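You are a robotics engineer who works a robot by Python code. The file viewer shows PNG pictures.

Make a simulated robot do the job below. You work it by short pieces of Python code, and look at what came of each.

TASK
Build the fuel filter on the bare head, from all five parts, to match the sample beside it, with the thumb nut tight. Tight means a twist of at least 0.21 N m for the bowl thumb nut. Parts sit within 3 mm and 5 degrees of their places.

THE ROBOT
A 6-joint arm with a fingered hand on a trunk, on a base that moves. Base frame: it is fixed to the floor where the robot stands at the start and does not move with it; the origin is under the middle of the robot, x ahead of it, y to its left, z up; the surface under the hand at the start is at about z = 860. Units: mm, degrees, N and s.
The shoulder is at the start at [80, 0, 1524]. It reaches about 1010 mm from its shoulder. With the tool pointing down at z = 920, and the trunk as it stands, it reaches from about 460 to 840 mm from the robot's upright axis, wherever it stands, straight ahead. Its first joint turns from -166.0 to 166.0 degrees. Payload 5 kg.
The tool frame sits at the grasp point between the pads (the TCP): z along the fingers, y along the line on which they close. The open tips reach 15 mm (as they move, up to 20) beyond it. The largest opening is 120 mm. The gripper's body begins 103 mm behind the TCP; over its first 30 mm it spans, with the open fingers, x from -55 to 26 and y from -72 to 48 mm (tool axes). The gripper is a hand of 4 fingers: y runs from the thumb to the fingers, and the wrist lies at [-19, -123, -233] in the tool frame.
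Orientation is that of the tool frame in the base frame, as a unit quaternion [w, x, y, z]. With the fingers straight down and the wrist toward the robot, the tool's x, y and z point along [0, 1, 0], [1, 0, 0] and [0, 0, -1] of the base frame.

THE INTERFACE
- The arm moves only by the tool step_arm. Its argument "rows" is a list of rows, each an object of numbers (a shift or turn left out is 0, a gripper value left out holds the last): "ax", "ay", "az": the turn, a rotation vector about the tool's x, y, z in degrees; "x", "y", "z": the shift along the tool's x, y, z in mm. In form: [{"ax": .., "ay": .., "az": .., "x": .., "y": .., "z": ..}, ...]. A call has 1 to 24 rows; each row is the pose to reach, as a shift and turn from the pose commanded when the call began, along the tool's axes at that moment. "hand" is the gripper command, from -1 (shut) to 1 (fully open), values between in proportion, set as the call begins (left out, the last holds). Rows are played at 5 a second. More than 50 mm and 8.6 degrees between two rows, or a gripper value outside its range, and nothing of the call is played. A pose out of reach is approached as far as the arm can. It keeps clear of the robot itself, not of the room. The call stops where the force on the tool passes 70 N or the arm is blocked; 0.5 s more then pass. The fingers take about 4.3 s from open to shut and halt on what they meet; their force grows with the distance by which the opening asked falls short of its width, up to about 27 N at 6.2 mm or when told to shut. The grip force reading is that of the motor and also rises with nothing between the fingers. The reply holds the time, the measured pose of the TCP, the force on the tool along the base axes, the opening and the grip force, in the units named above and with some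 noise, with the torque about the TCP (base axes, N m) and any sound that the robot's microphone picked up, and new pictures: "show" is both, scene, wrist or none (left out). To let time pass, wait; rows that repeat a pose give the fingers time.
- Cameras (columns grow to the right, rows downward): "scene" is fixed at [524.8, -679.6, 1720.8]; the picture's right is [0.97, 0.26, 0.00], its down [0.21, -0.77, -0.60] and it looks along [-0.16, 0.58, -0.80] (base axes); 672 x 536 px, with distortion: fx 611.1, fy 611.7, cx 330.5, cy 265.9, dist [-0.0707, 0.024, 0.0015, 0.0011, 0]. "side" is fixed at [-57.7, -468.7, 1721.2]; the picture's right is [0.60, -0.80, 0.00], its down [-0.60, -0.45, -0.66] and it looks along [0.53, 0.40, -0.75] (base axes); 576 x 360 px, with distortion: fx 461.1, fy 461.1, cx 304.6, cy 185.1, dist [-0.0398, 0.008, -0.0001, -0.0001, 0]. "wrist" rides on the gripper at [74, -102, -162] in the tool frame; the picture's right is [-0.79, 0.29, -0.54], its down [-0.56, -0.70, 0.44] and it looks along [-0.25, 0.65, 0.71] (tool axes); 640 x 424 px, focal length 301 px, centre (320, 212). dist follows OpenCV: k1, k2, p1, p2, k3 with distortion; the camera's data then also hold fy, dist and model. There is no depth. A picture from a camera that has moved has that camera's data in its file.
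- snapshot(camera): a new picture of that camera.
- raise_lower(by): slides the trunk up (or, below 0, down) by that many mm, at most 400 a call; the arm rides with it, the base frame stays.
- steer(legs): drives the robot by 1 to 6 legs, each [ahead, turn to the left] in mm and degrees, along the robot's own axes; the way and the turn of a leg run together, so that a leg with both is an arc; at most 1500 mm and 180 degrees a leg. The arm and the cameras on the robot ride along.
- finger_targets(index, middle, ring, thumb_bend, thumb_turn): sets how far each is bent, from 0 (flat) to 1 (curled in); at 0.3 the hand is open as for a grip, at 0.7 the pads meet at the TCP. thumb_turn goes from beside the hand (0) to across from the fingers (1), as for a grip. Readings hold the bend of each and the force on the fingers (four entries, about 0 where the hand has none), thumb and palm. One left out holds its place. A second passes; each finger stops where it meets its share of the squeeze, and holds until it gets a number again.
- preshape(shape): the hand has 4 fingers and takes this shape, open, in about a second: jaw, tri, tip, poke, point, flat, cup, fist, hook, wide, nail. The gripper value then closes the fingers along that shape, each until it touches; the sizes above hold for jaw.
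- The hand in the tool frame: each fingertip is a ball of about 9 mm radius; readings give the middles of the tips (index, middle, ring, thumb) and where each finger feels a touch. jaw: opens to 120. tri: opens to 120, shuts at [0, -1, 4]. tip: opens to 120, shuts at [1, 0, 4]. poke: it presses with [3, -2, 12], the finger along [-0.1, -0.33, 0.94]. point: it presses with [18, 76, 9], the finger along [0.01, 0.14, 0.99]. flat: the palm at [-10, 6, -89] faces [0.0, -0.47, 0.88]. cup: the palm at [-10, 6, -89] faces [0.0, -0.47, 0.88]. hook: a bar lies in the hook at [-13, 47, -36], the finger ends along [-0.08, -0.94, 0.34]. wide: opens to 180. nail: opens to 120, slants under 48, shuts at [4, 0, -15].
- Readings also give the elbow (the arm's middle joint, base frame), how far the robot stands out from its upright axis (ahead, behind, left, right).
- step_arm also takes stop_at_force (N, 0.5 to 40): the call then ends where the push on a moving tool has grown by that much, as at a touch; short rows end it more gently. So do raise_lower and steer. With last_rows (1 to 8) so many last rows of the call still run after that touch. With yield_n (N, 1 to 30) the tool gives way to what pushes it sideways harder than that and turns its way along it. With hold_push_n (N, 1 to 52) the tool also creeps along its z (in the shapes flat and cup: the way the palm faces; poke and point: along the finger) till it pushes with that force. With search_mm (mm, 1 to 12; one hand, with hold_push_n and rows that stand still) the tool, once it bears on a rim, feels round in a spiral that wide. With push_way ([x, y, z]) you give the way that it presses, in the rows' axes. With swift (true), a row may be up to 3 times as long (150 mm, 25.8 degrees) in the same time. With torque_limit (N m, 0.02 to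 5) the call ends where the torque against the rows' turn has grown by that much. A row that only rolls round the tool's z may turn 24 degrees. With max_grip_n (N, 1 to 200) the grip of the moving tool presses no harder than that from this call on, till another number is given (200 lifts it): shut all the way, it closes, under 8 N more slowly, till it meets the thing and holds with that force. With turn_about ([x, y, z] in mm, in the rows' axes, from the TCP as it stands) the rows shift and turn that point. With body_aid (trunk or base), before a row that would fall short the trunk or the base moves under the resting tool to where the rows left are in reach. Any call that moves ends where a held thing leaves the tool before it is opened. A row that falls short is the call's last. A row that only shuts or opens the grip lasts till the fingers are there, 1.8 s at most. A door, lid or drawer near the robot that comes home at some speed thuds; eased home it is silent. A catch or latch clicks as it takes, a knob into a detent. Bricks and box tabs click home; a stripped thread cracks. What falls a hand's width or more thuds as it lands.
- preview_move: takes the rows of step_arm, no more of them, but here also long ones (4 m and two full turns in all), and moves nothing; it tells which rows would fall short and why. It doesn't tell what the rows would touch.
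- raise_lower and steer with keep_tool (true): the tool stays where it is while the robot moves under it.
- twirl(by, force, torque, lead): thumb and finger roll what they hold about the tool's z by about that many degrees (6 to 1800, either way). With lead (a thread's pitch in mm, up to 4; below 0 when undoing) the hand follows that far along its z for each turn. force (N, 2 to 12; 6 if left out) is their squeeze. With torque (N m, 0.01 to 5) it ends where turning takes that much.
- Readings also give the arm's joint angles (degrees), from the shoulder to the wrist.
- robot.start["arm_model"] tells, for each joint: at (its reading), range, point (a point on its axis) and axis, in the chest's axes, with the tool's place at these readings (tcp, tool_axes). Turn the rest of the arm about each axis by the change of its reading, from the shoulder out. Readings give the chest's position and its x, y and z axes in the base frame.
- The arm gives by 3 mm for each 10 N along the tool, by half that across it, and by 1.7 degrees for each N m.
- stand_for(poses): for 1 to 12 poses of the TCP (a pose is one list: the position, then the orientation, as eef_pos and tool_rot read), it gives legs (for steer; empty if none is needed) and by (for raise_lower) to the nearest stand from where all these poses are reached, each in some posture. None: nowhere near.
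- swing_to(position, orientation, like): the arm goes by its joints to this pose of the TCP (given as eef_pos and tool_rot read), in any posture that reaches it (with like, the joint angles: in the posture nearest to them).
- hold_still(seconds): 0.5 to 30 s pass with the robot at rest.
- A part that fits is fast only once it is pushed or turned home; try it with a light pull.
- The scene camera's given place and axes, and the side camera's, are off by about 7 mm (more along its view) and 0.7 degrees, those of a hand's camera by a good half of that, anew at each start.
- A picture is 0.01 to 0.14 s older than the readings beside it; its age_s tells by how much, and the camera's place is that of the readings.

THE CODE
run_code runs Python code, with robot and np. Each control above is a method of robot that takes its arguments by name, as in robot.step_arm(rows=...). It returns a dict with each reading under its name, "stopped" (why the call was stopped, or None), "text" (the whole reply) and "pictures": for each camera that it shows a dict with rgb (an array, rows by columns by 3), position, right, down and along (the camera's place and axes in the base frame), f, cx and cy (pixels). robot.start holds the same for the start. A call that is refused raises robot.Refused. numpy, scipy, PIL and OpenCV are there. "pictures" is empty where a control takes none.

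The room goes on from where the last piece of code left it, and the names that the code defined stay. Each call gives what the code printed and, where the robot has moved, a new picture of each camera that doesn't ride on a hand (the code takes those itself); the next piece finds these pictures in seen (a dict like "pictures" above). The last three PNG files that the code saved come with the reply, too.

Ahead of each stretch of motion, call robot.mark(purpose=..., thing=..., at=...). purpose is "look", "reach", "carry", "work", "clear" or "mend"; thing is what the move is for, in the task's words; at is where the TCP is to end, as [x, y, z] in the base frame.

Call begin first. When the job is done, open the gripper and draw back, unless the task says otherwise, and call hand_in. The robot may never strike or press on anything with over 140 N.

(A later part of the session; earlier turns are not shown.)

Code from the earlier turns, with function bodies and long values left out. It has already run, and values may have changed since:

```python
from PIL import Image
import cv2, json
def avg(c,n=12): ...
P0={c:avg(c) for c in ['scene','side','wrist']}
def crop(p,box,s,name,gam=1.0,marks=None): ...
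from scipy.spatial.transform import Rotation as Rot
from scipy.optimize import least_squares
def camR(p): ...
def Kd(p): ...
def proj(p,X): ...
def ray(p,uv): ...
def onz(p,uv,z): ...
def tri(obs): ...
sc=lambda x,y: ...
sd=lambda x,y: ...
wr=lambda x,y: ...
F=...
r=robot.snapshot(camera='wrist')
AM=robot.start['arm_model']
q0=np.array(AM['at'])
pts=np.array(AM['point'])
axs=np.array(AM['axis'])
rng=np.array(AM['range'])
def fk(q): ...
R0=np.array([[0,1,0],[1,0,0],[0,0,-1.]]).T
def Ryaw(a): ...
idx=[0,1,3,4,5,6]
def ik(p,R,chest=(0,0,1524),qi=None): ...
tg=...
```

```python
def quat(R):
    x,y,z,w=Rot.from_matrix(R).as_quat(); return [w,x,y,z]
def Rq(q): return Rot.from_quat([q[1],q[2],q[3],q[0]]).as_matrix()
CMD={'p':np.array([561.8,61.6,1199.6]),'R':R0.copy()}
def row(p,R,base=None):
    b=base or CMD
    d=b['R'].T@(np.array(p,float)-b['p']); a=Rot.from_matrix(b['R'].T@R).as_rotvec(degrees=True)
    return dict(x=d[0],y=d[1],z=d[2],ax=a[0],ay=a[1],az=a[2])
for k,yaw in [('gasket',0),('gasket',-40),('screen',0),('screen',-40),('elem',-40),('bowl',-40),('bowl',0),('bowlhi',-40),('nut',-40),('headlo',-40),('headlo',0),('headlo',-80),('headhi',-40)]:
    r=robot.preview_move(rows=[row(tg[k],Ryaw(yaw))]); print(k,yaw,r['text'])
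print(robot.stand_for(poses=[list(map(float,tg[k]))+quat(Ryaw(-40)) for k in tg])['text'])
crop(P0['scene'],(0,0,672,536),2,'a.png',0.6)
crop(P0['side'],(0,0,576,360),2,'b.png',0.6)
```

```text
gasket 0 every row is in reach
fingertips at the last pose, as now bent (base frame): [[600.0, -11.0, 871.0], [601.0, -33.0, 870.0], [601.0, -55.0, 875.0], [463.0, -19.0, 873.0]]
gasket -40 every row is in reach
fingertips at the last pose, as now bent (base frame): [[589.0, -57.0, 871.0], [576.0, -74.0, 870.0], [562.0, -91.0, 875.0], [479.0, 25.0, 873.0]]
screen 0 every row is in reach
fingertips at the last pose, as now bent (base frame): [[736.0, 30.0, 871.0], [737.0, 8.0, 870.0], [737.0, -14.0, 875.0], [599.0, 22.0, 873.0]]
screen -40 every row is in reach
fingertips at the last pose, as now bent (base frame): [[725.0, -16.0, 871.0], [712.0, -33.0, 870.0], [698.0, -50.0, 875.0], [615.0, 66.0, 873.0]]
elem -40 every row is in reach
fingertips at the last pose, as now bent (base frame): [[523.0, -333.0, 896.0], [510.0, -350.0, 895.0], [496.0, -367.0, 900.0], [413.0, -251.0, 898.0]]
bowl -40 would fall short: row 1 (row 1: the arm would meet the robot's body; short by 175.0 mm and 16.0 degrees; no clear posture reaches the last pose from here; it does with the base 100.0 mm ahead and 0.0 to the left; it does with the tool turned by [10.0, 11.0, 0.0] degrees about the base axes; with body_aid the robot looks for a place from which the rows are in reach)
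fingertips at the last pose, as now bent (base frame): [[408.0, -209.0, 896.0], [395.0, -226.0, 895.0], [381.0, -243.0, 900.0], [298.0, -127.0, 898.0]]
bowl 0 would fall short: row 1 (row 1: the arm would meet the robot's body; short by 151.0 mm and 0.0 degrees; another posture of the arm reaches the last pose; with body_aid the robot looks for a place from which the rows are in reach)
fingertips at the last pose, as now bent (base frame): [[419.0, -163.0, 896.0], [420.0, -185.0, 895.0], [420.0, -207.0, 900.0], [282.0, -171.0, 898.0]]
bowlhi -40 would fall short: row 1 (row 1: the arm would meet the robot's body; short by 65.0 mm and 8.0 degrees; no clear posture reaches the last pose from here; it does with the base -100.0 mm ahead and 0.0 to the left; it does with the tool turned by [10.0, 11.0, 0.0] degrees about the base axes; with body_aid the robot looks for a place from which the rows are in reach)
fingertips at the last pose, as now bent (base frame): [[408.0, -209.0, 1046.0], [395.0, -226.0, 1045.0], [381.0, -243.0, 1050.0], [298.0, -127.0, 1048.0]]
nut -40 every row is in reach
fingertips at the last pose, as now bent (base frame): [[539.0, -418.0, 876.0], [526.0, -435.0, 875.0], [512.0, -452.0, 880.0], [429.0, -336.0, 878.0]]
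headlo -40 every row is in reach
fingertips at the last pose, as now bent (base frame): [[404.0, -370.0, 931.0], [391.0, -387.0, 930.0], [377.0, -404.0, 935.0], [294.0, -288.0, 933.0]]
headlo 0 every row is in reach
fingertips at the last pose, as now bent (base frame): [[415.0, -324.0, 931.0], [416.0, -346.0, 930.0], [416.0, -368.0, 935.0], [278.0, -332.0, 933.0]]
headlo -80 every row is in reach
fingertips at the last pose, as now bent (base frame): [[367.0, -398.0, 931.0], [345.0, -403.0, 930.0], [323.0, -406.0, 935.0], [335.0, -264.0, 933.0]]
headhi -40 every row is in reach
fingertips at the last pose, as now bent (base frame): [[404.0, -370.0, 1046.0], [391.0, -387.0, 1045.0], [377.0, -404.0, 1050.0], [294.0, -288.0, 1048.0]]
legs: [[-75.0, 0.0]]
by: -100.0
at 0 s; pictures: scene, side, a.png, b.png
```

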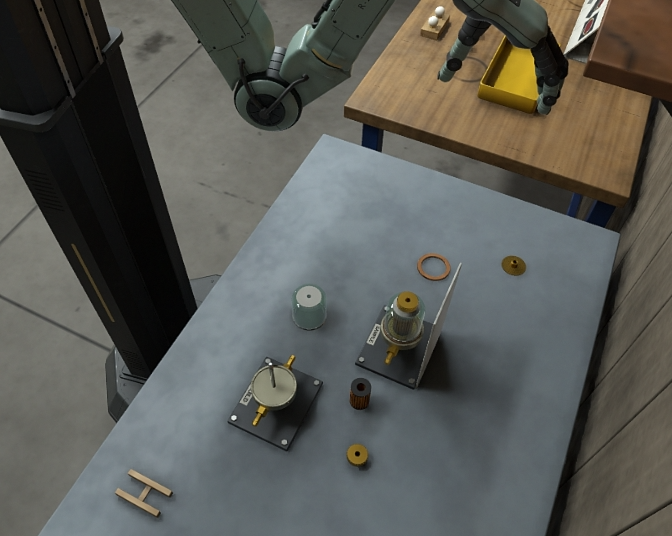

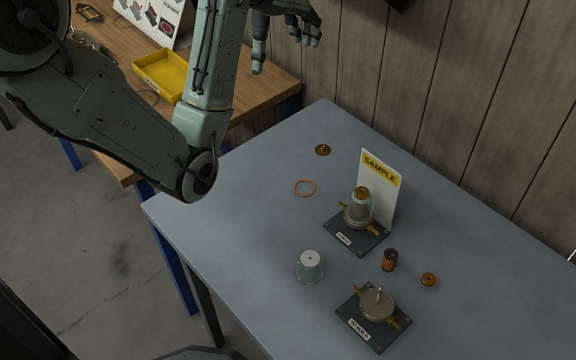

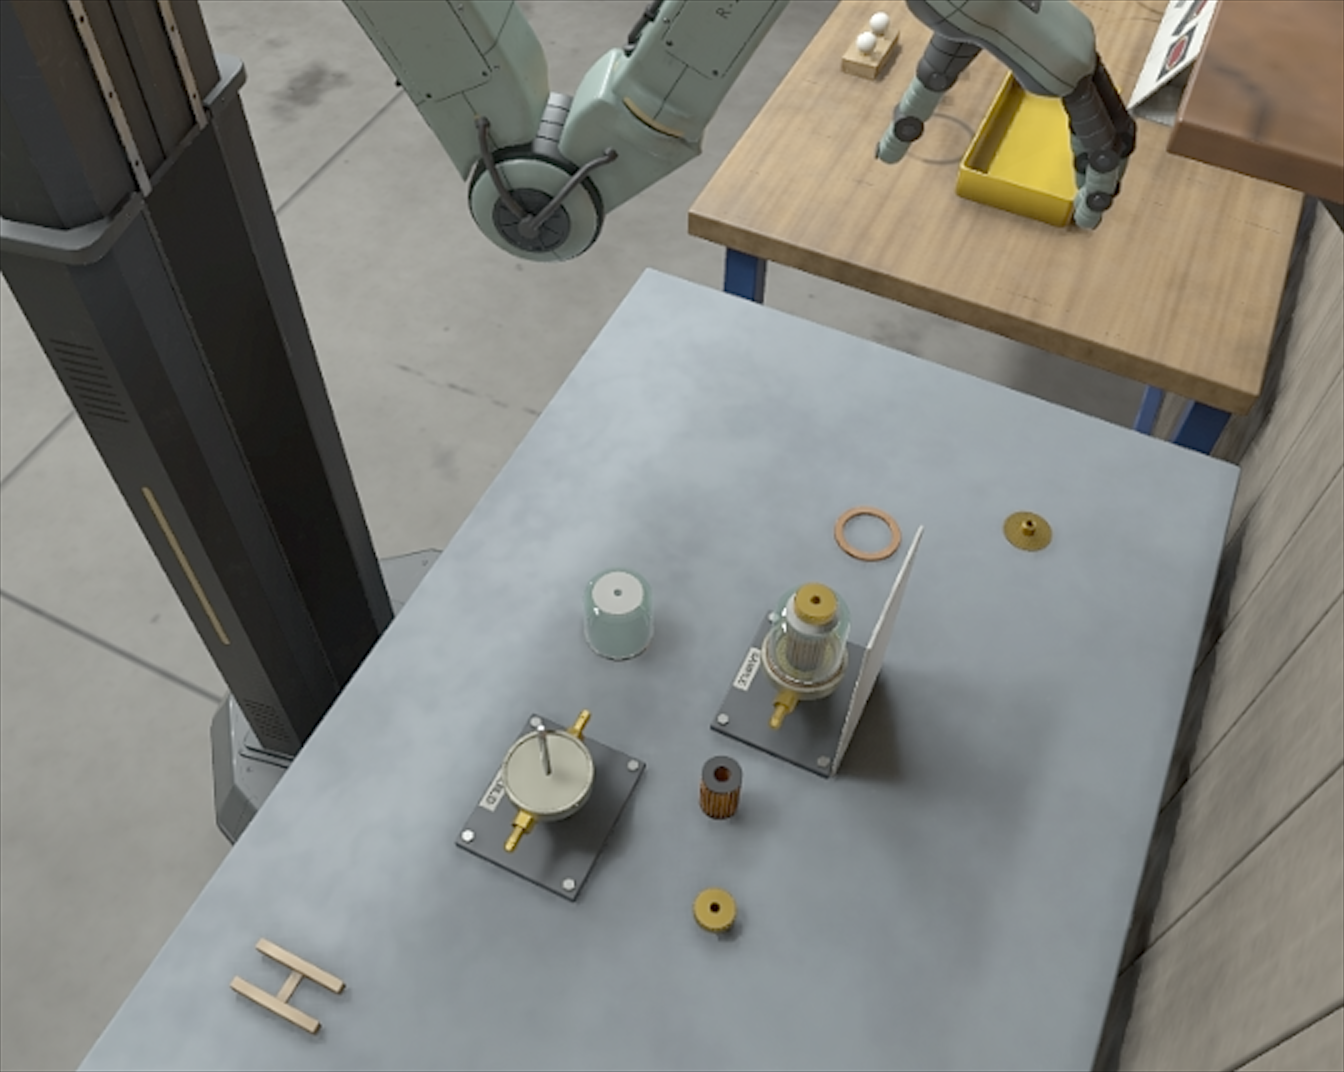

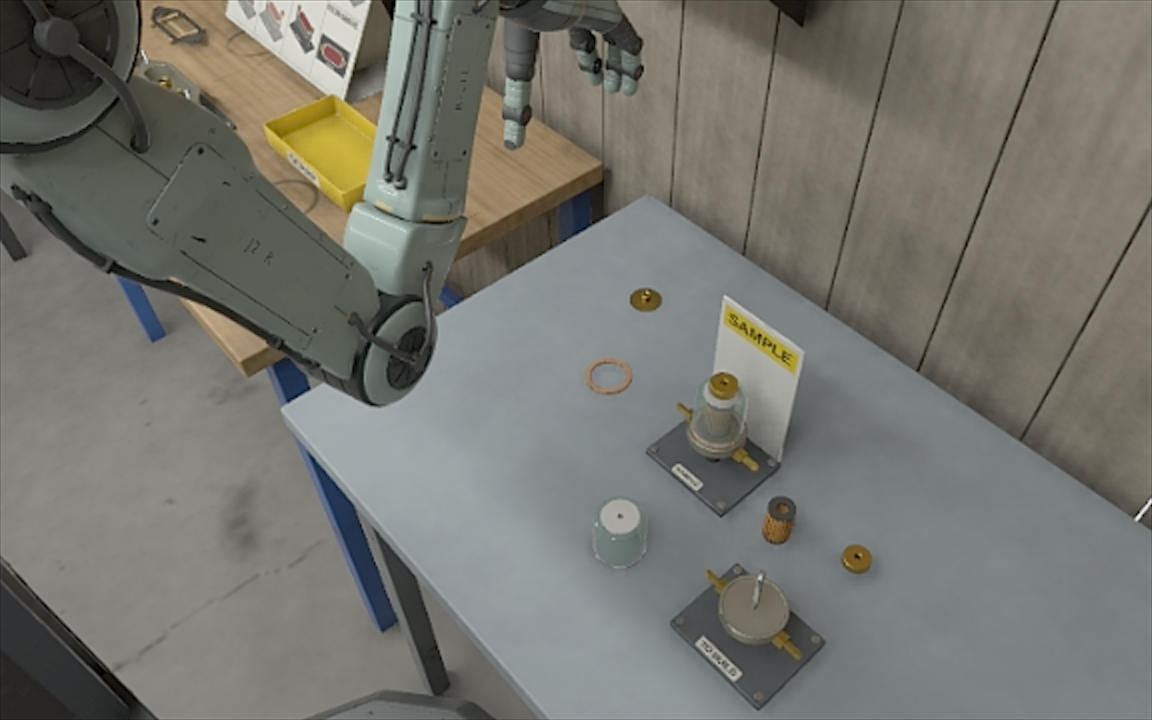

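```python
from scipy.interpolate import BSpline
LOG=[]; ST={}
def upd(r,show=True):
    ST.update(r); LOG.append({k:v for k,v in r.items() if k!='pictures'})
    if show: print(r['text'])
    return r
def meas(): return {'p':np.array(ST['eef_pos'],float),'R':Rq(ST['tool_rot'])}
def brief(r):
    upd(r,False)
    keep=[l for l in r['text'].split('\n') if not l.startswith(('elbow','trunk','robot x','stands','chest','shape'))]
    print(' | '.join(keep)); return r
robot.mark(purpose='reach',thing='gasket',at=[532,-19,875])
upd(robot.steer(legs=[[-110,0]]))
brief(robot.preshape(shape='nail'))
V=[]
def view(name,cams=('wrist','scene','side'),n=8):
    v={c:avg(c,n) for c in cams}; v['name']=name; v['st']=dict(LOG[-1]); V.append(v); return v
v=view('after steer')
crop(v['wrist'],(0,0,640,424),2,'a.png',0.8)
crop(v['scene'],(340,0,500,130),7,'b.png',0.7)
```

```text
time_s: 1.6
eef_pos: [451.5, 61.1, 1199.8]
tool_rot: [0.001, 0.707, 0.707, 0.0]
force: [0.4, 0.3, 0.7]
torque: [0.0, -0.02, 0.02]
grip_width: 119.7
gripper_force: 0.1
shape: jaw
bend: [0.3, 0.3, 0.3, 0.3, 0.97]
finger forces: [0.0, 0.1, 0.0, 0.1, 0.0, 0.0]
fingertips: [[8.5, 67.5, 4.7], [-14.6, 69.6, 4.8], [-37.1, 68.8, -0.1], [0.3, -69.6, 2.3]]
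joint angles: [-6.7, 18.7, 0.0, 133.2, -4.4, -115.1, 3.5]
elbow: [139.1, 18.4, 1150.1]
trunk travel left (down, up): [-803.0, 37.0]
robot x, y, heading: [-108.6, -2.0, 0.1]
stands out: [652.0, 296.0, 338.0, 338.0]
chest position: [-110.2, 0.2, 1524.7]
chest axes: [[1.0, 0.0, 0.0014], [0.0, 1.0, 0.0], [-0.0014, 0.0, 1.0]]
time_s: 2.5 | eef_pos: [454.1, 61.4, 1200.1] | tool_rot: [0.001, 0.707, 0.707, -0.001] | force: [0.9, 0.2, 0.4] | torque: [0.01, -0.02, 0.01] | grip_width: 113.0 | gripper_force: 0.1 | bend: [0.31, 0.9, 0.94, 0.3, 0.97] | finger forces: [0.1, 0.1, 0.1, 0.1, 0.1, 0.1] | fingertips: [[-0.6, 68.2, 3.3], [-11.8, -3.6, -51.5], [-32.9, -7.8, -63.3], [0.3, -69.6, 2.3]] | joint angles: [-6.7, 18.7, 0.0, 133.2, -4.5, -115.1, 3.5]
at 4 s; pictures: scene, side, a.png, b.png
```

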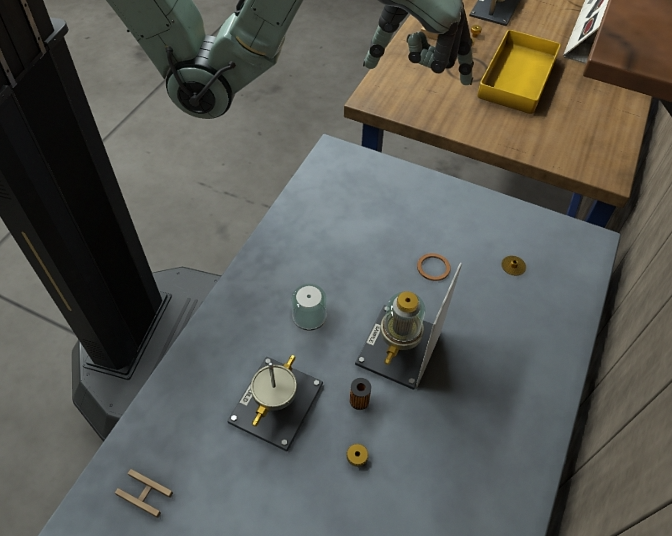

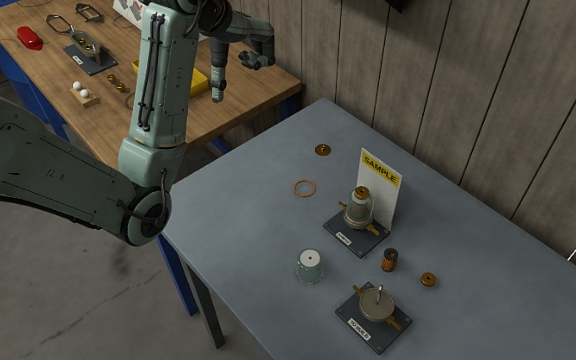

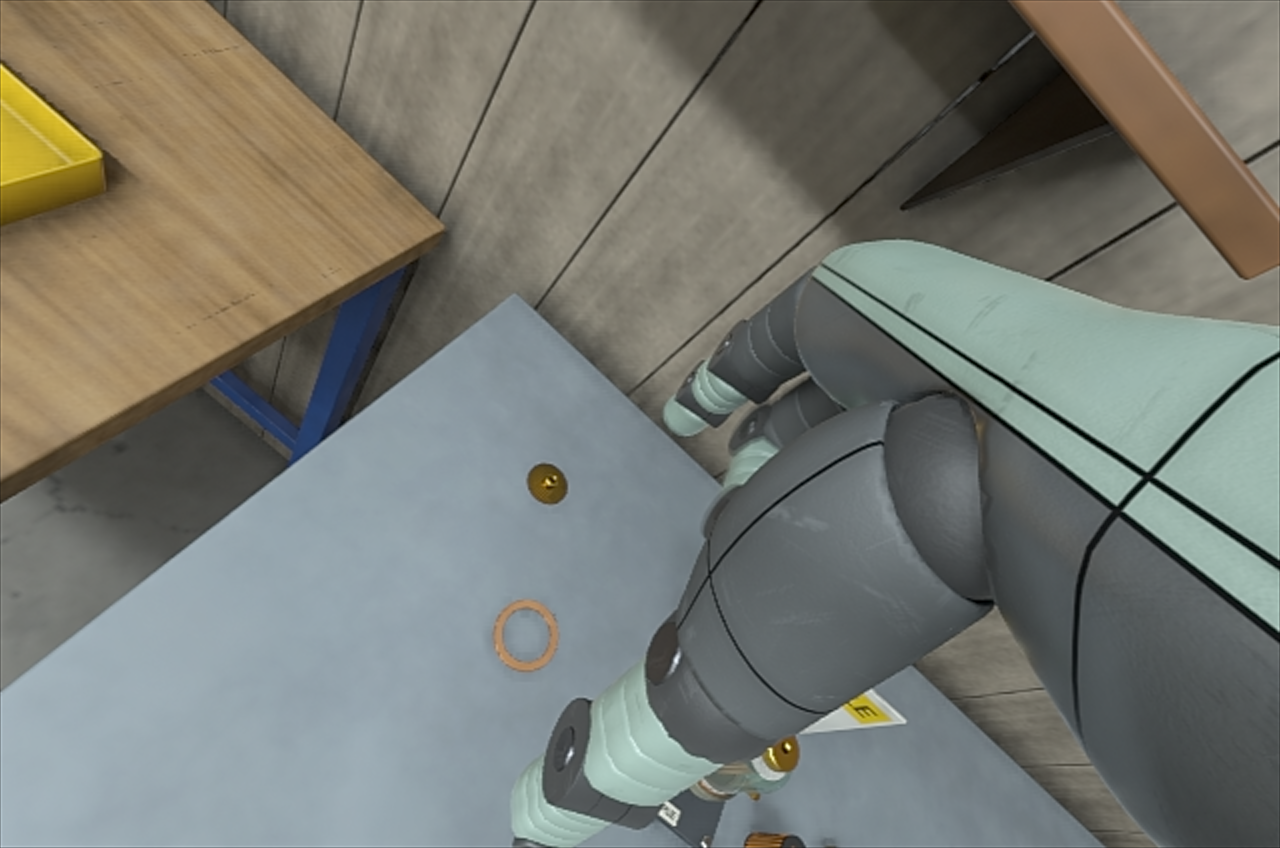

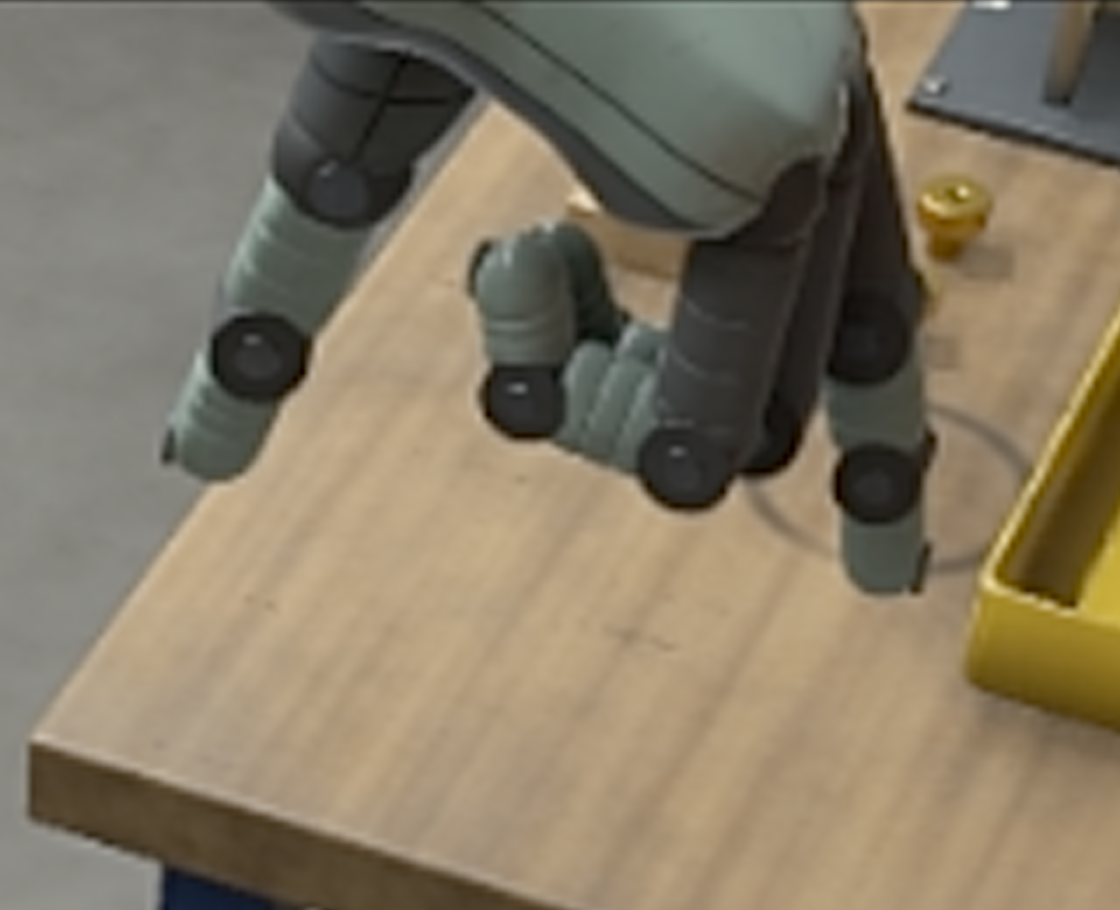

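```python
from scipy.spatial.transform import Slerp
def path(ctrl,R1,base=None,vmax=42,amax=7.0,nmin=3):
    b=base or CMD
    C=np.array([b['p']]+[np.array(c,float) for c in ctrl]); k=min(2,len(C)-1)
    t=np.r_[np.zeros(k),np.linspace(0,1,len(C)-k+1),np.ones(k)]
    Q=BSpline(t,C,k)(np.linspace(0,1,600)); s=np.r_[0,np.cumsum(np.linalg.norm(np.diff(Q,axis=0),axis=1))]
    ang=np.degrees(Rot.from_matrix(b['R'].T@R1).magnitude())
    for n in range(nmin,25):
        w=np.minimum(1,np.minimum(np.arange(n)+.6,n-np.arange(n)-.55)/min(3.,n/2)); u=np.cumsum(w)/w.sum()
        m=w.max()/w.sum()
        if m*s[-1]<=vmax and m*ang<=amax: break
    sl=Slerp([0,1],Rot.from_matrix([b['R'],R1]))
    Ps=np.array([[np.interp(x*s[-1],s,Q[:,j]) for j in range(3)] for x in u])
    return Ps,[sl(min(1,x)).as_matrix() for x in u]
def go(ctrl,R1=None,vmax=42,amax=7.0,nmin=3,tail=0,**kw):
    R1=CMD['R'] if R1 is None else R1
    Ps,Rs=path(ctrl,R1,vmax=vmax,amax=amax,nmin=nmin)
    rows=[row(p,R) for p,R in zip(Ps,Rs)]; rows+= [rows[-1]]*tail
    r=brief(robot.step_arm(rows=rows,**kw))
    if r['stopped'] or 'hold_push_n' in kw or 'yield_n' in kw:
        CMD.update(meas()); print('STOP:',r['stopped'])
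    else: CMD.update(p=Ps[-1].copy(),R=R1.copy())
    m=meas(); print('cmd',CMD['p'],'meas-cmd',m['p']-CMD['p'],'rot err',Rot.from_matrix(m['R']@R1.T).as_rotvec(degrees=True))
    return r
print(v['wrist']['position']-P0['wrist']['position'])
CMD.update(p=np.array([452.3,61.6,1199.7]),R=R0.copy())
hv=lambda w: w/60-1
go([[515,-5,1080],[532,-19,990],[532,-19,930]],Ryaw(0),hand=hv(72))
v=view('above gasket')
crop(v['wrist'],(0,0,640,424),2,'a.png',0.8)
crop(v['scene'],(370,150,530,300),7,'b.png',0.7)
crop(v['side'],(250,100,370,220),8,'c.png',0.7)
```

```text
[-109.4    2.5    0.2]
time_s: 8.3 | eef_pos: [531.5, -19.3, 930.2] | tool_rot: [0.0, 0.707, 0.707, -0.002] | force: [0.1, 0.3, 0.6] | torque: [0.0, -0.01, -0.05] | grip_width: 72.3 | gripper_force: 0.1 | bend: [0.45, 0.93, 0.95, 0.46, 1.0] | finger forces: [0.1, 0.1, 0.1, 0.0, 0.1, 0.0] | fingertips: [[-0.4, 45.5, 4.6], [-12.0, -4.0, -55.9], [-33.5, -7.5, -64.8], [0.5, -46.4, 4.0]] | joint angles: [5.0, 8.7, 0.0, 93.7, 3.3, -65.7, -5.4] | joints allow a turn about the tool's z of: [140.0, -120.0]
cmd [532. -19. 930.] meas-cmd [-0.5 -0.3  0.2] rot err [-0.16  0.16  0.  ]
at 8 s; pictures: scene, side, a.png, b.png, c.png
```

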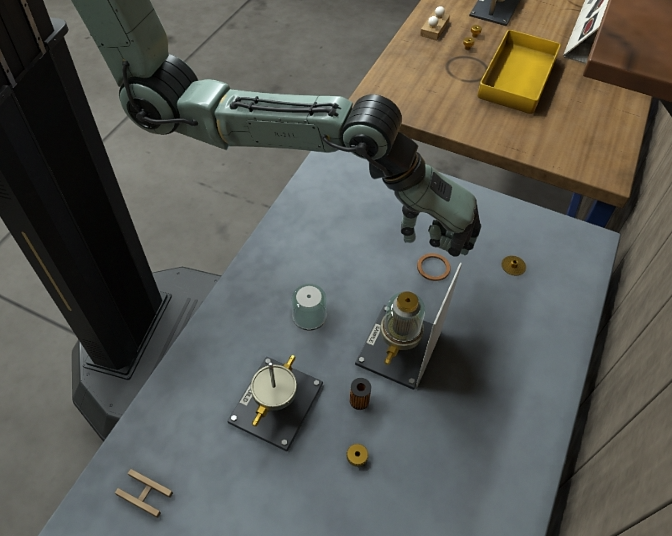

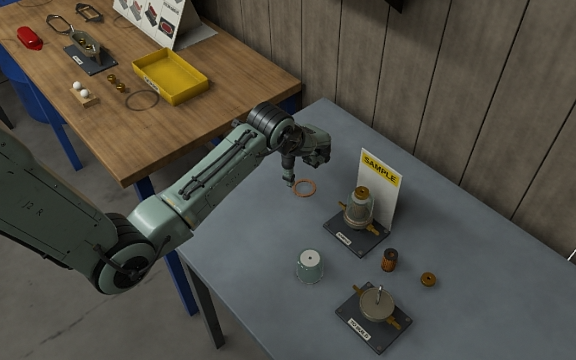

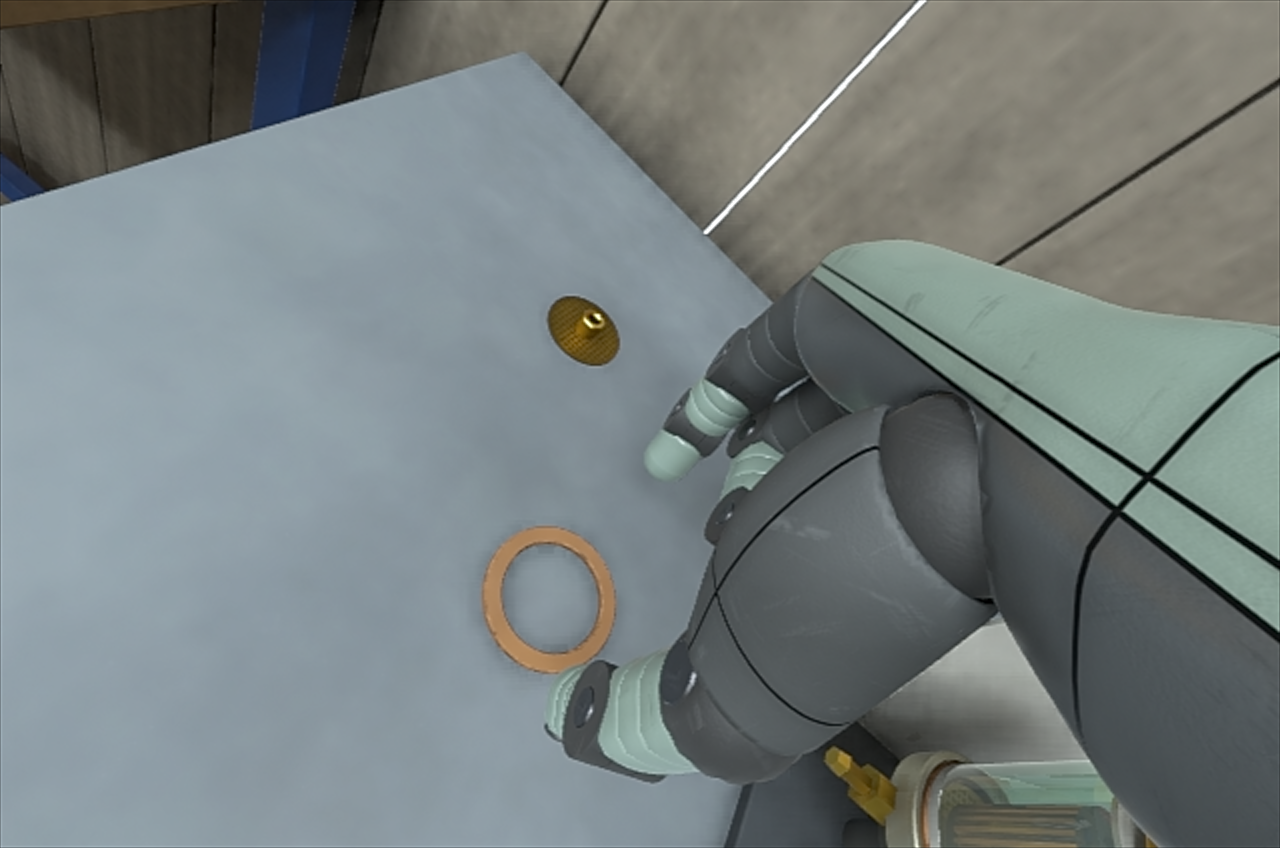

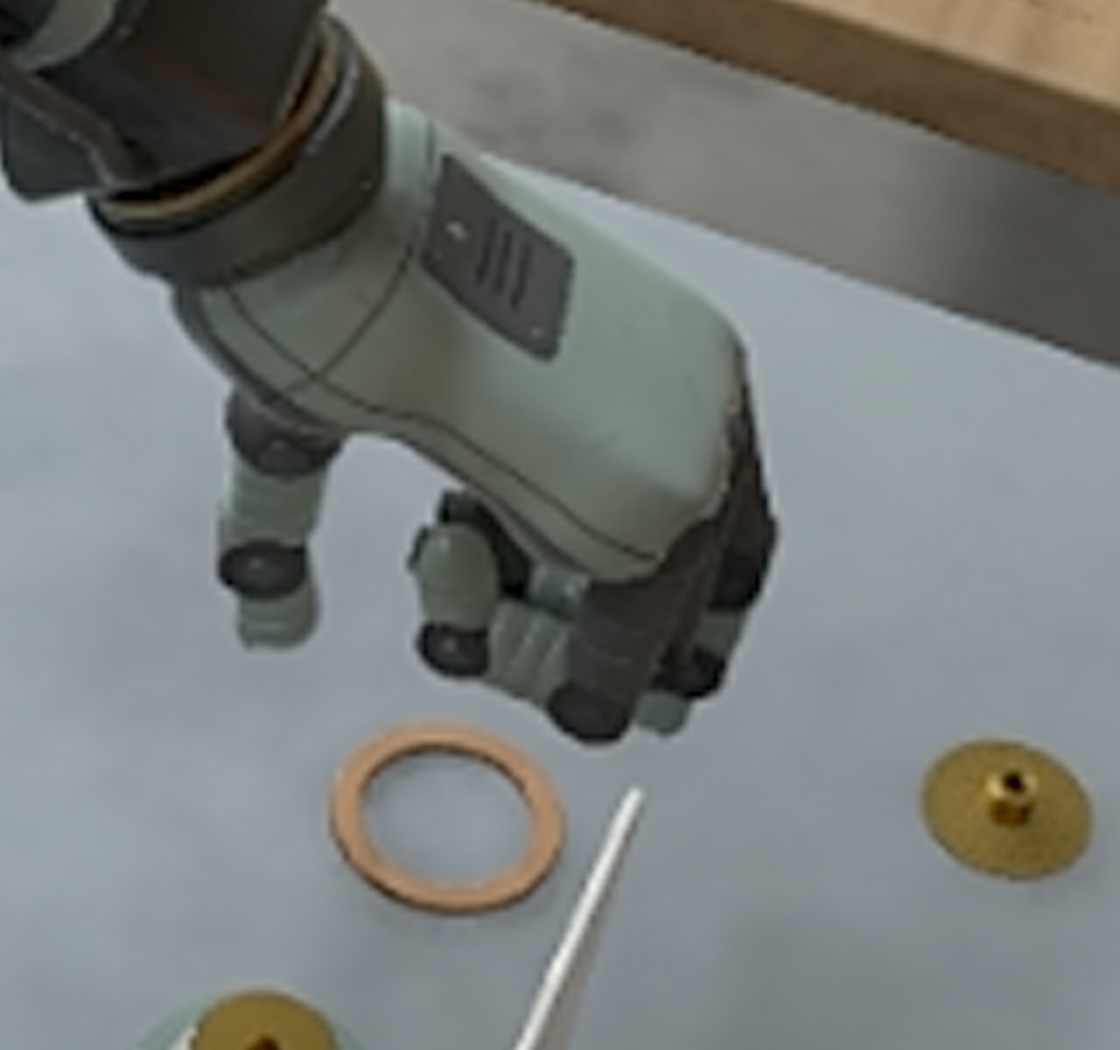

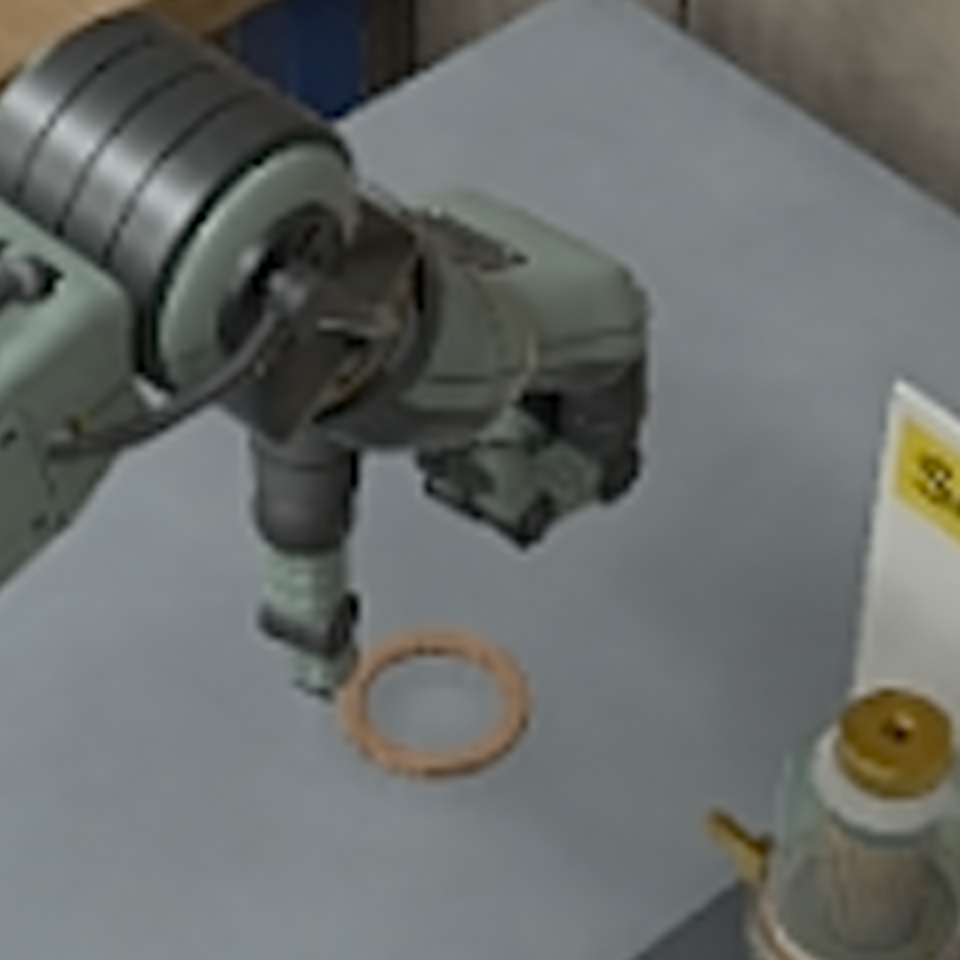

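```python
def circ(c,r,n=60,R=None):
    t=np.linspace(0,2*np.pi,n,endpoint=False); X=np.c_[r*np.cos(t),r*np.sin(t),0*t]
    return np.array(c,float)+(X if R is None else X@R.T)
def sph(p,c,r=9,n=40):
    d=c-p['position']; d/=np.linalg.norm(d); a=np.cross(d,[0,0,1.]); a/=np.linalg.norm(a); b=np.cross(d,a)
    return proj(p,circ(c,r,n,np.c_[a,b,d]))
def tips(v):
    s=v['st']; return np.array(s['eef_pos'])+np.array(s['fingertips'])@Rq(s['tool_rot']).T
w=v['wrist']; m=meas()
print(m['R'].T@(w['position']-m['p']), (camR(w)@m['R'])*1000)
for vv in V:
    s=vv['st'];R=Rq(s['tool_rot']);print(R.T@(vv['wrist']['position']-s['eef_pos']),(camR(vv['wrist'])@R).ravel()*1000)
T=tips(v)
crop(w,(230,190,390,390),6,'a.png',0.8,np.vstack([sph(w,t) for t in T]))
crop(w,(400,340,600,424),6,'b.png',0.7)
crop(v['scene'],(390,200,490,290),10,'c.png',0.7,np.vstack([sph(v['scene'],t) for t in T]))
for nm,o in {'gasket':[(P0['wrist'],wr(464,775)),(V[0]['wrist'],wr(525.5,635.5)),(w,wr(549,599))],'screen':[(P0['wrist'],wr(498,580)),(V[0]['wrist'],wr(547,483.5)),(w,wr(583.5,330))],'corner':[(P0['wrist'],wr(469,353)),(V[0]['wrist'],wr(515,294)),(w,wr(524,52))]}.items(): print(nm,tri(o))
```

```text
[  73.04 -100.36 -161.42] [[-790.79  286.09 -541.12]
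 [-558.72 -698.43  447.25]
 [-249.98  656.01  712.15]]
[  73.74 -102.5  -161.61] [-791.2   287.79 -539.61 -558.25 -700.17  445.1  -249.73  653.4   714.63]
[  73.04 -100.36 -161.42] [-790.79  286.09 -541.12 -558.72 -698.43  447.25 -249.98  656.01  712.15]
gasket (array([532.08, -17.67, 864.44]), [array([-0.6, -0.3]), array([0.7, 0.5]), array([-0.4, -0.5])])
screen (array([670.23,  25.76, 866.08]), [array([-0.4, -0.2]), array([0.7, 0.2]), array([-0.6, -0.1])])
corner (array([858.28, 157.4 , 865.77]), [array([-0.1,  0. ]), array([0.7, 0. ]), array([-0.9, -0.1])])
at 8 s; pictures: a.png, b.png, c.png
```

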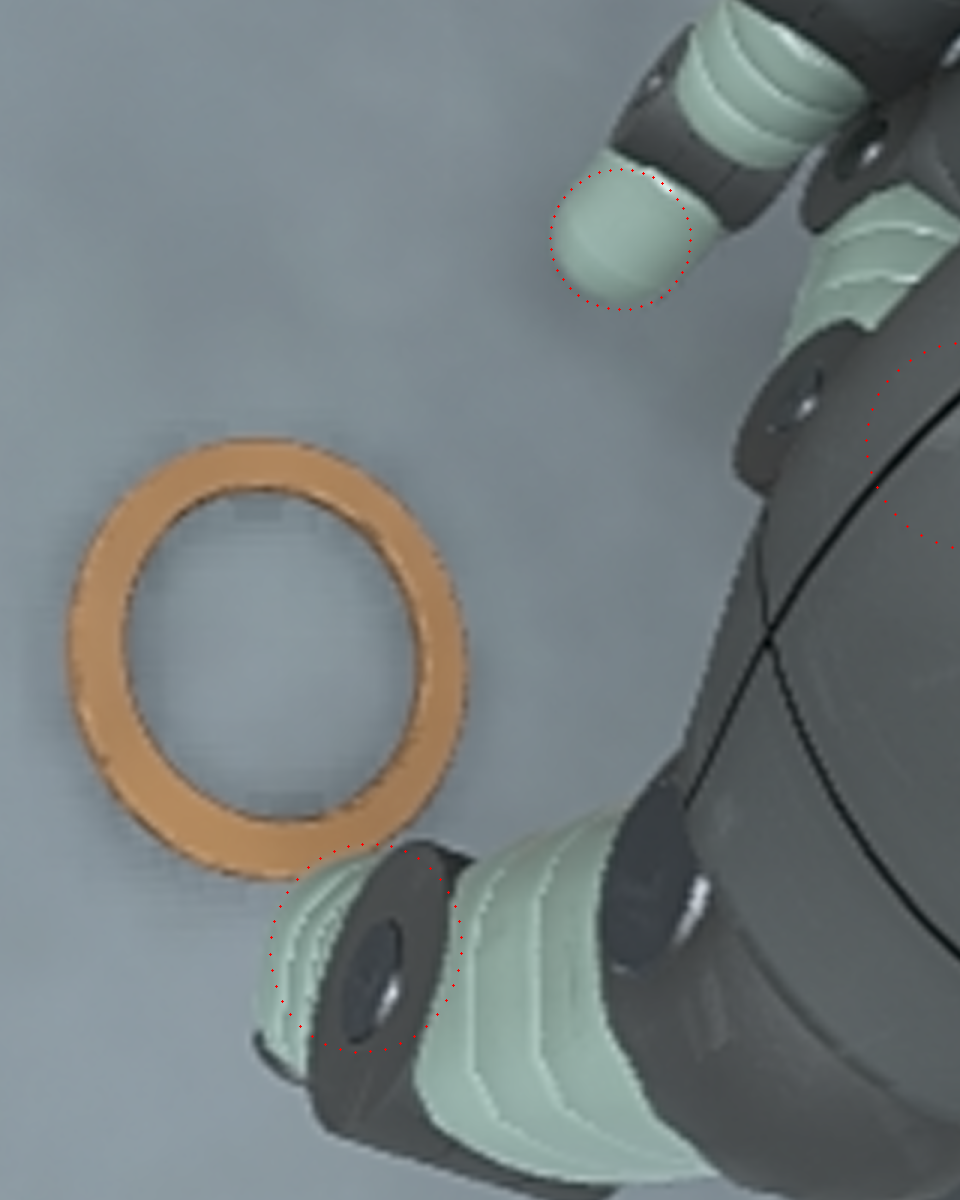

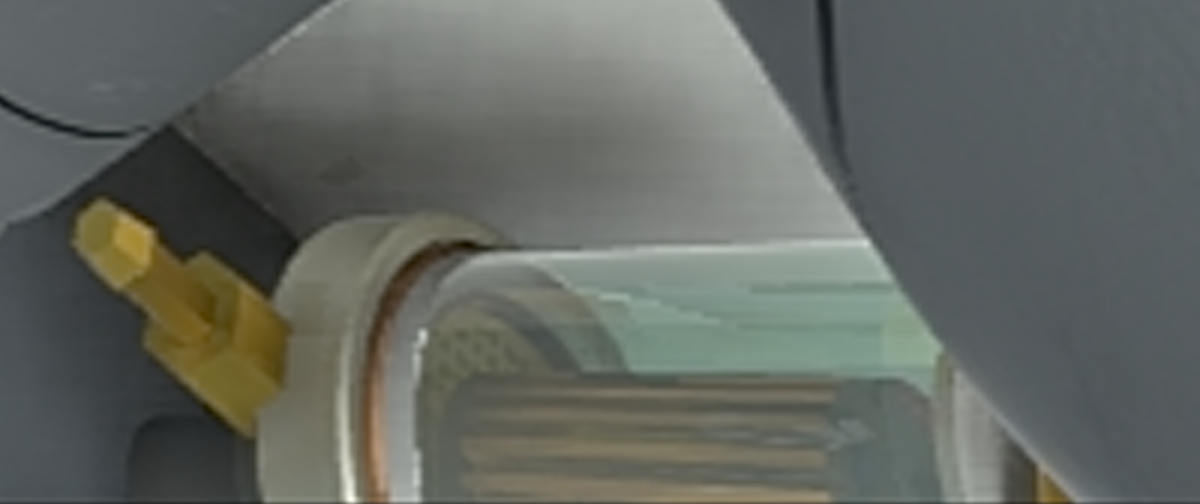

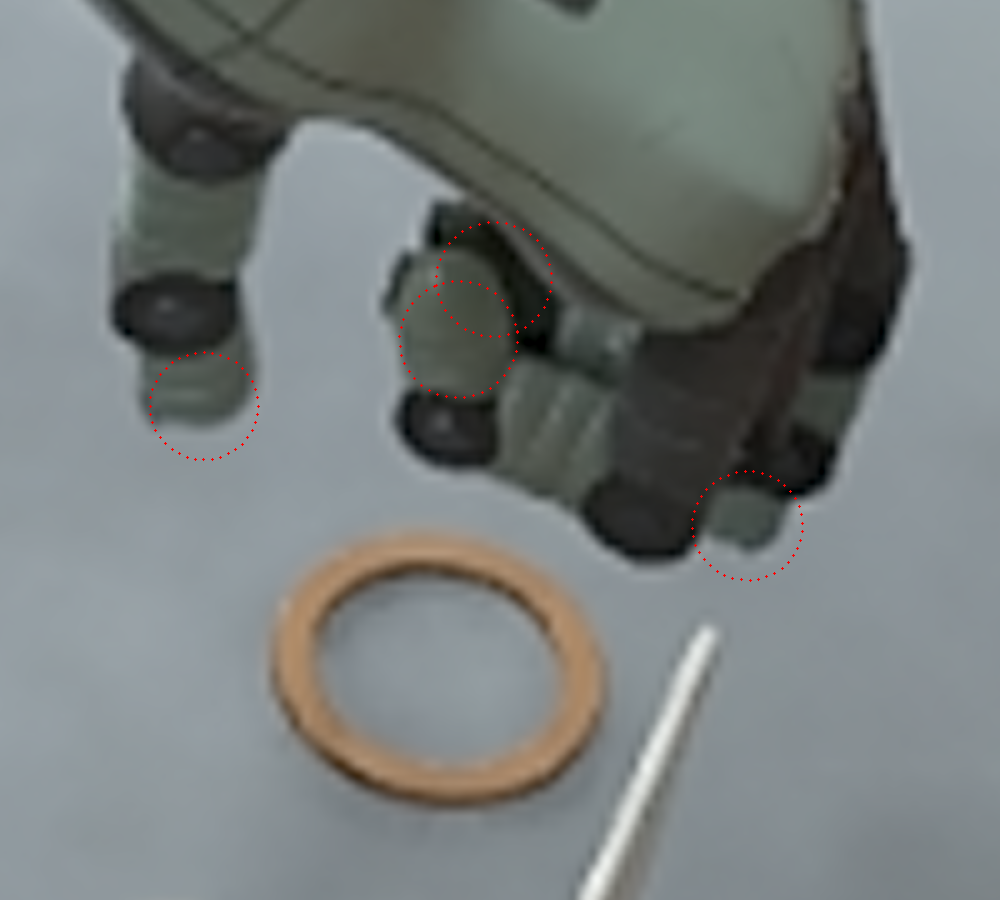

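```python
from scipy.ndimage import map_coordinates, gaussian_filter1d
def ortho(p,c,z,half=45,s=10,gam=.7,name=None,circs=()):
    g=(np.arange(2*half*s)+.5)/s-half
    X,Y=np.meshgrid(g,-g); W=np.c_[c[0]+X.ravel(),c[1]+Y.ravel(),np.full(X.size,z)]
    uv=proj(p,W).astype(np.float32)
    a=cv2.remap(p['f32'].astype(np.float32),uv[:,0].reshape(X.shape),uv[:,1].reshape(X.shape),cv2.INTER_CUBIC)
    a=(255*(np.clip(a,0,255)/255)**gam).astype(np.uint8).copy()
    for r in circs:
        for q in circ([0,0,0],r,48): cv2.circle(a,(int((q[0]+half)*s),int((half-q[1])*s)),1,(255,0,0),-1)
    if name: Image.fromarray(a).save(name)
    return a
def radial(p,img,c,z,r0,r1,sign,n=72):
    out=[]
    for t in np.linspace(0,2*np.pi,n,endpoint=False):
        rr=np.linspace(r0,r1,80); W=np.c_[c[0]+rr*np.cos(t),c[1]+rr*np.sin(t),0*rr+z]; uv=proj(p,W)
        f=map_coordinates(img,[uv[:,1],uv[:,0]],order=3,mode='nearest'); d=sign*gaussian_filter1d(f,3,order=1,mode='nearest')
        i=np.argmax(d); out.append([*W[i],*uv[i],d[i],t])
    return np.array(out)
def cfit(Q,r=None):
    c=Q[:,:2].mean(0)
    f=lambda x:np.linalg.norm(Q[:,:2]-x[:2],axis=1)-(x[2] if r is None else r)
    s=least_squares(f,[*c,np.linalg.norm(Q[:,:2]-c,axis=1).mean()],loss='cauchy',f_scale=.3); return s.x,np.median(np.abs(s.fun))
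def ringfit(p,c,z):
    img=p['f32'][...,0]-p['f32'][...,2]
    O=radial(p,img,c,z,25.5,34,-1); I=radial(p,img,c,z,16,25.5,1)
    def f(x):
        res=[]
        for Q,r,fn in((O,x[2],np.minimum),(I,x[3],np.maximum)):
            a=np.linalg.norm(onz(p,Q[:,3:5],z+x[4]/2)[:,:2]-x[:2],axis=1); b=np.linalg.norm(onz(p,Q[:,3:5],z-x[4]/2)[:,:2]-x[:2],axis=1)
            res.append(fn(a,b)-r)
        return np.concatenate(res)
    s=least_squares(f,[*c[:2],29,22,3],loss='cauchy',f_scale=.3); return s.x,np.median(np.abs(s.fun))
for p in [w,V[0]['wrist'],P0['wrist']]: print(ringfit(p,(532,-18),863))
for k,i in(('scene',0),('side',1)):
    c=onz(P0[k],F['gasket'][i],867)[0]; print(ringfit(P0[k],c,867))
ortho(w,(532,-18),863,name='a.png',circs=(22,29))
Image.fromarray(np.hstack([ortho(P0[k],onz(P0[k],F['stud_base'][i],926)[0],926,s=7,circs=(29,33)) for k,i in(('scene',0),('side',1))])).save('b.png')
crop(w,(265,138,320,193),16,'c.png',0.7)
```

```text
(array([534.5 , -19.27,  29.49,  22.69,   2.51]), np.float64(0.053424117296540174))
(array([533.97, -16.76,  29.01,  22.3 ,   2.18]), np.float64(0.08396953236118421))
(array([533.49, -19.26,  29.13,  22.3 ,   1.7 ]), np.float64(0.08847832199978711))
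(array([532.38, -16.32,  28.57,  21.9 ,   1.16]), np.float64(0.10854052845083118))
(array([533.51, -17.79,  28.7 ,  21.56,   2.34]), np.float64(0.1335874155800063))
at 8 s; pictures: a.png, b.png, c.png
```

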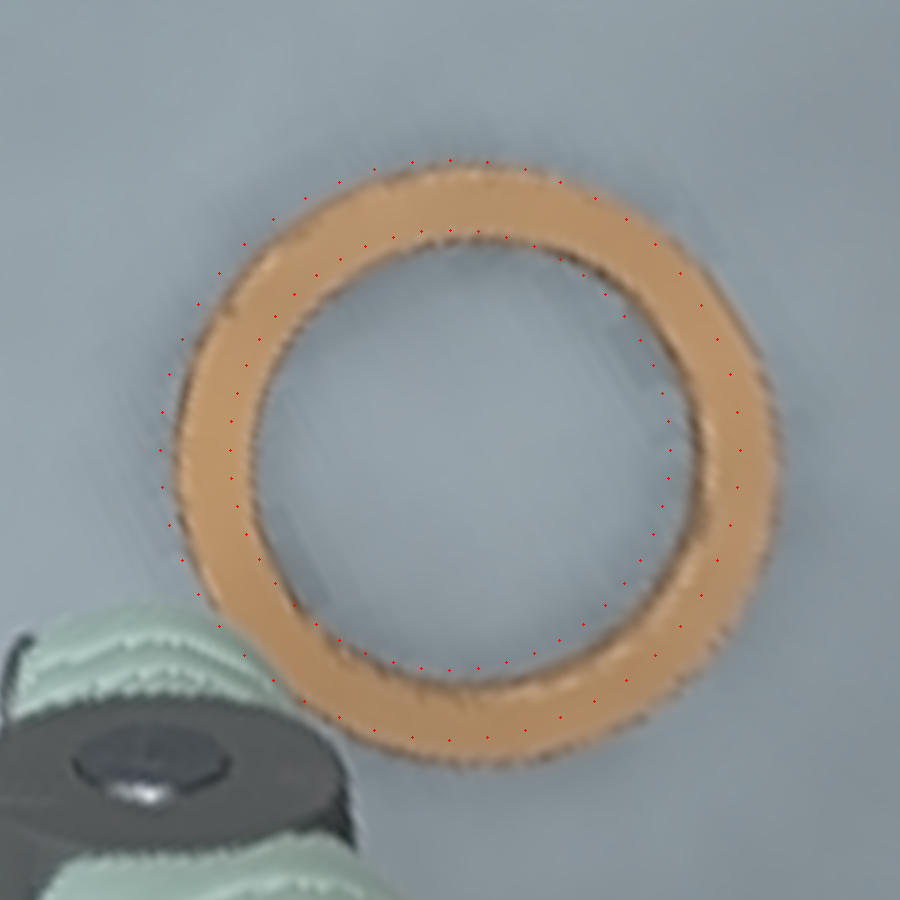

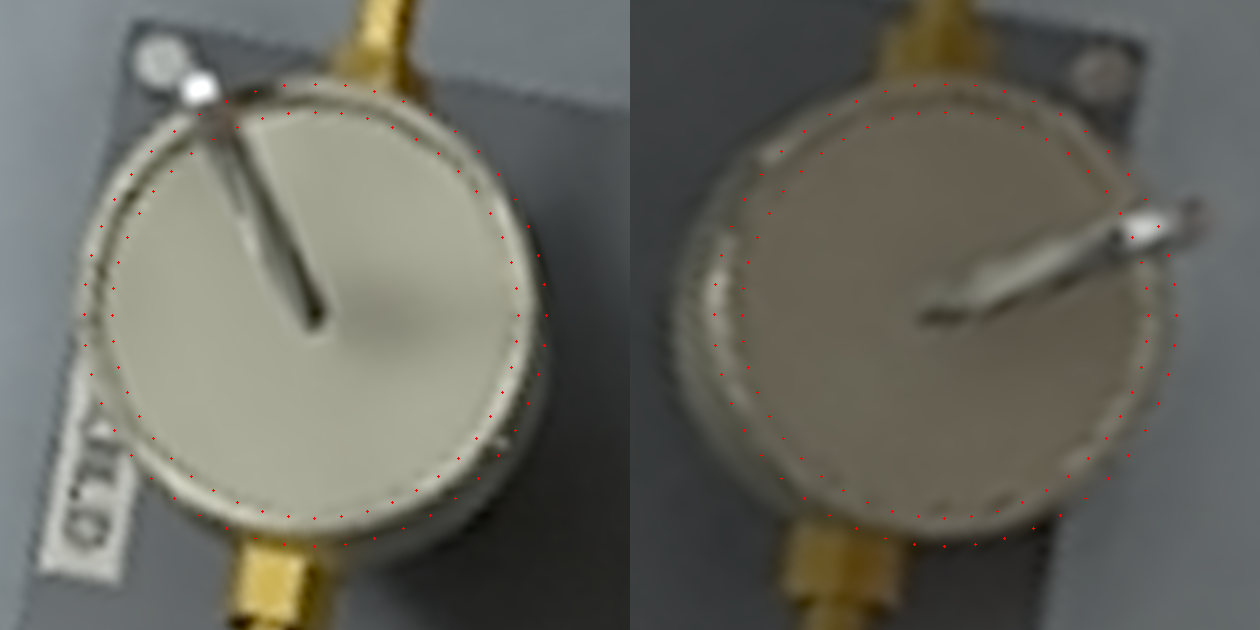

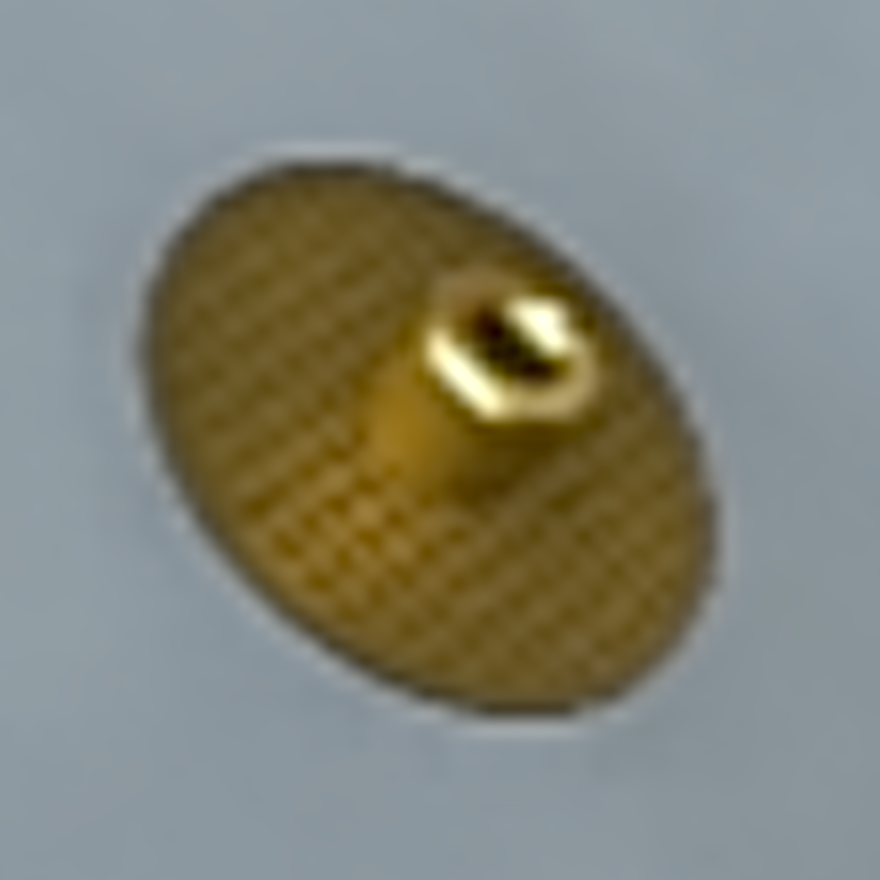

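```python
go([[533,-20,888]],vmax=10,hand=hv(47.5),tail=1)
v=view('near gasket'); w=v['wrist']; T=tips(v)
crop(w,(230,190,390,390),6,'a.png',0.8,np.vstack([sph(w,t) for t in T]))
crop(v['scene'],(390,215,490,300),11,'b.png',0.7)
crop(v['side'],(270,140,340,210),14,'c.png',0.7)
print(ringfit(w,(533,-18),864))
```

```text
time_s: 10.1 | eef_pos: [533.2, -20.2, 887.8] | tool_rot: [0.001, 0.707, 0.707, -0.001] | force: [0.3, 0.6, 0.2] | torque: [0.03, -0.02, 0.03] | grip_width: 48.2 | gripper_force: 0.0 | bend: [0.63, 0.93, 0.95, 0.43, 1.0] | finger forces: [0.1, 0.1, 0.1, 0.0, 0.0, 0.0] | fingertips: [[2.0, 32.3, -15.7], [-12.0, -4.0, -55.9], [-33.5, -7.5, -64.8], [3.9, -33.7, -17.3]] | joint angles: [5.2, 8.6, 0.0, 86.9, 3.7, -58.7, -6.1] | joints allow a turn about the tool's z of: [130.0, -100.0]
cmd [533. -20. 888.] meas-cmd [ 0.2 -0.2 -0.2] rot err [-0.16  0.    0.  ]
(array([533.85, -20.29,  29.63,  22.76,   2.46]), np.float64(0.1066704303878474))
at 10 s; pictures: scene, side, a.png, b.png, c.png
```

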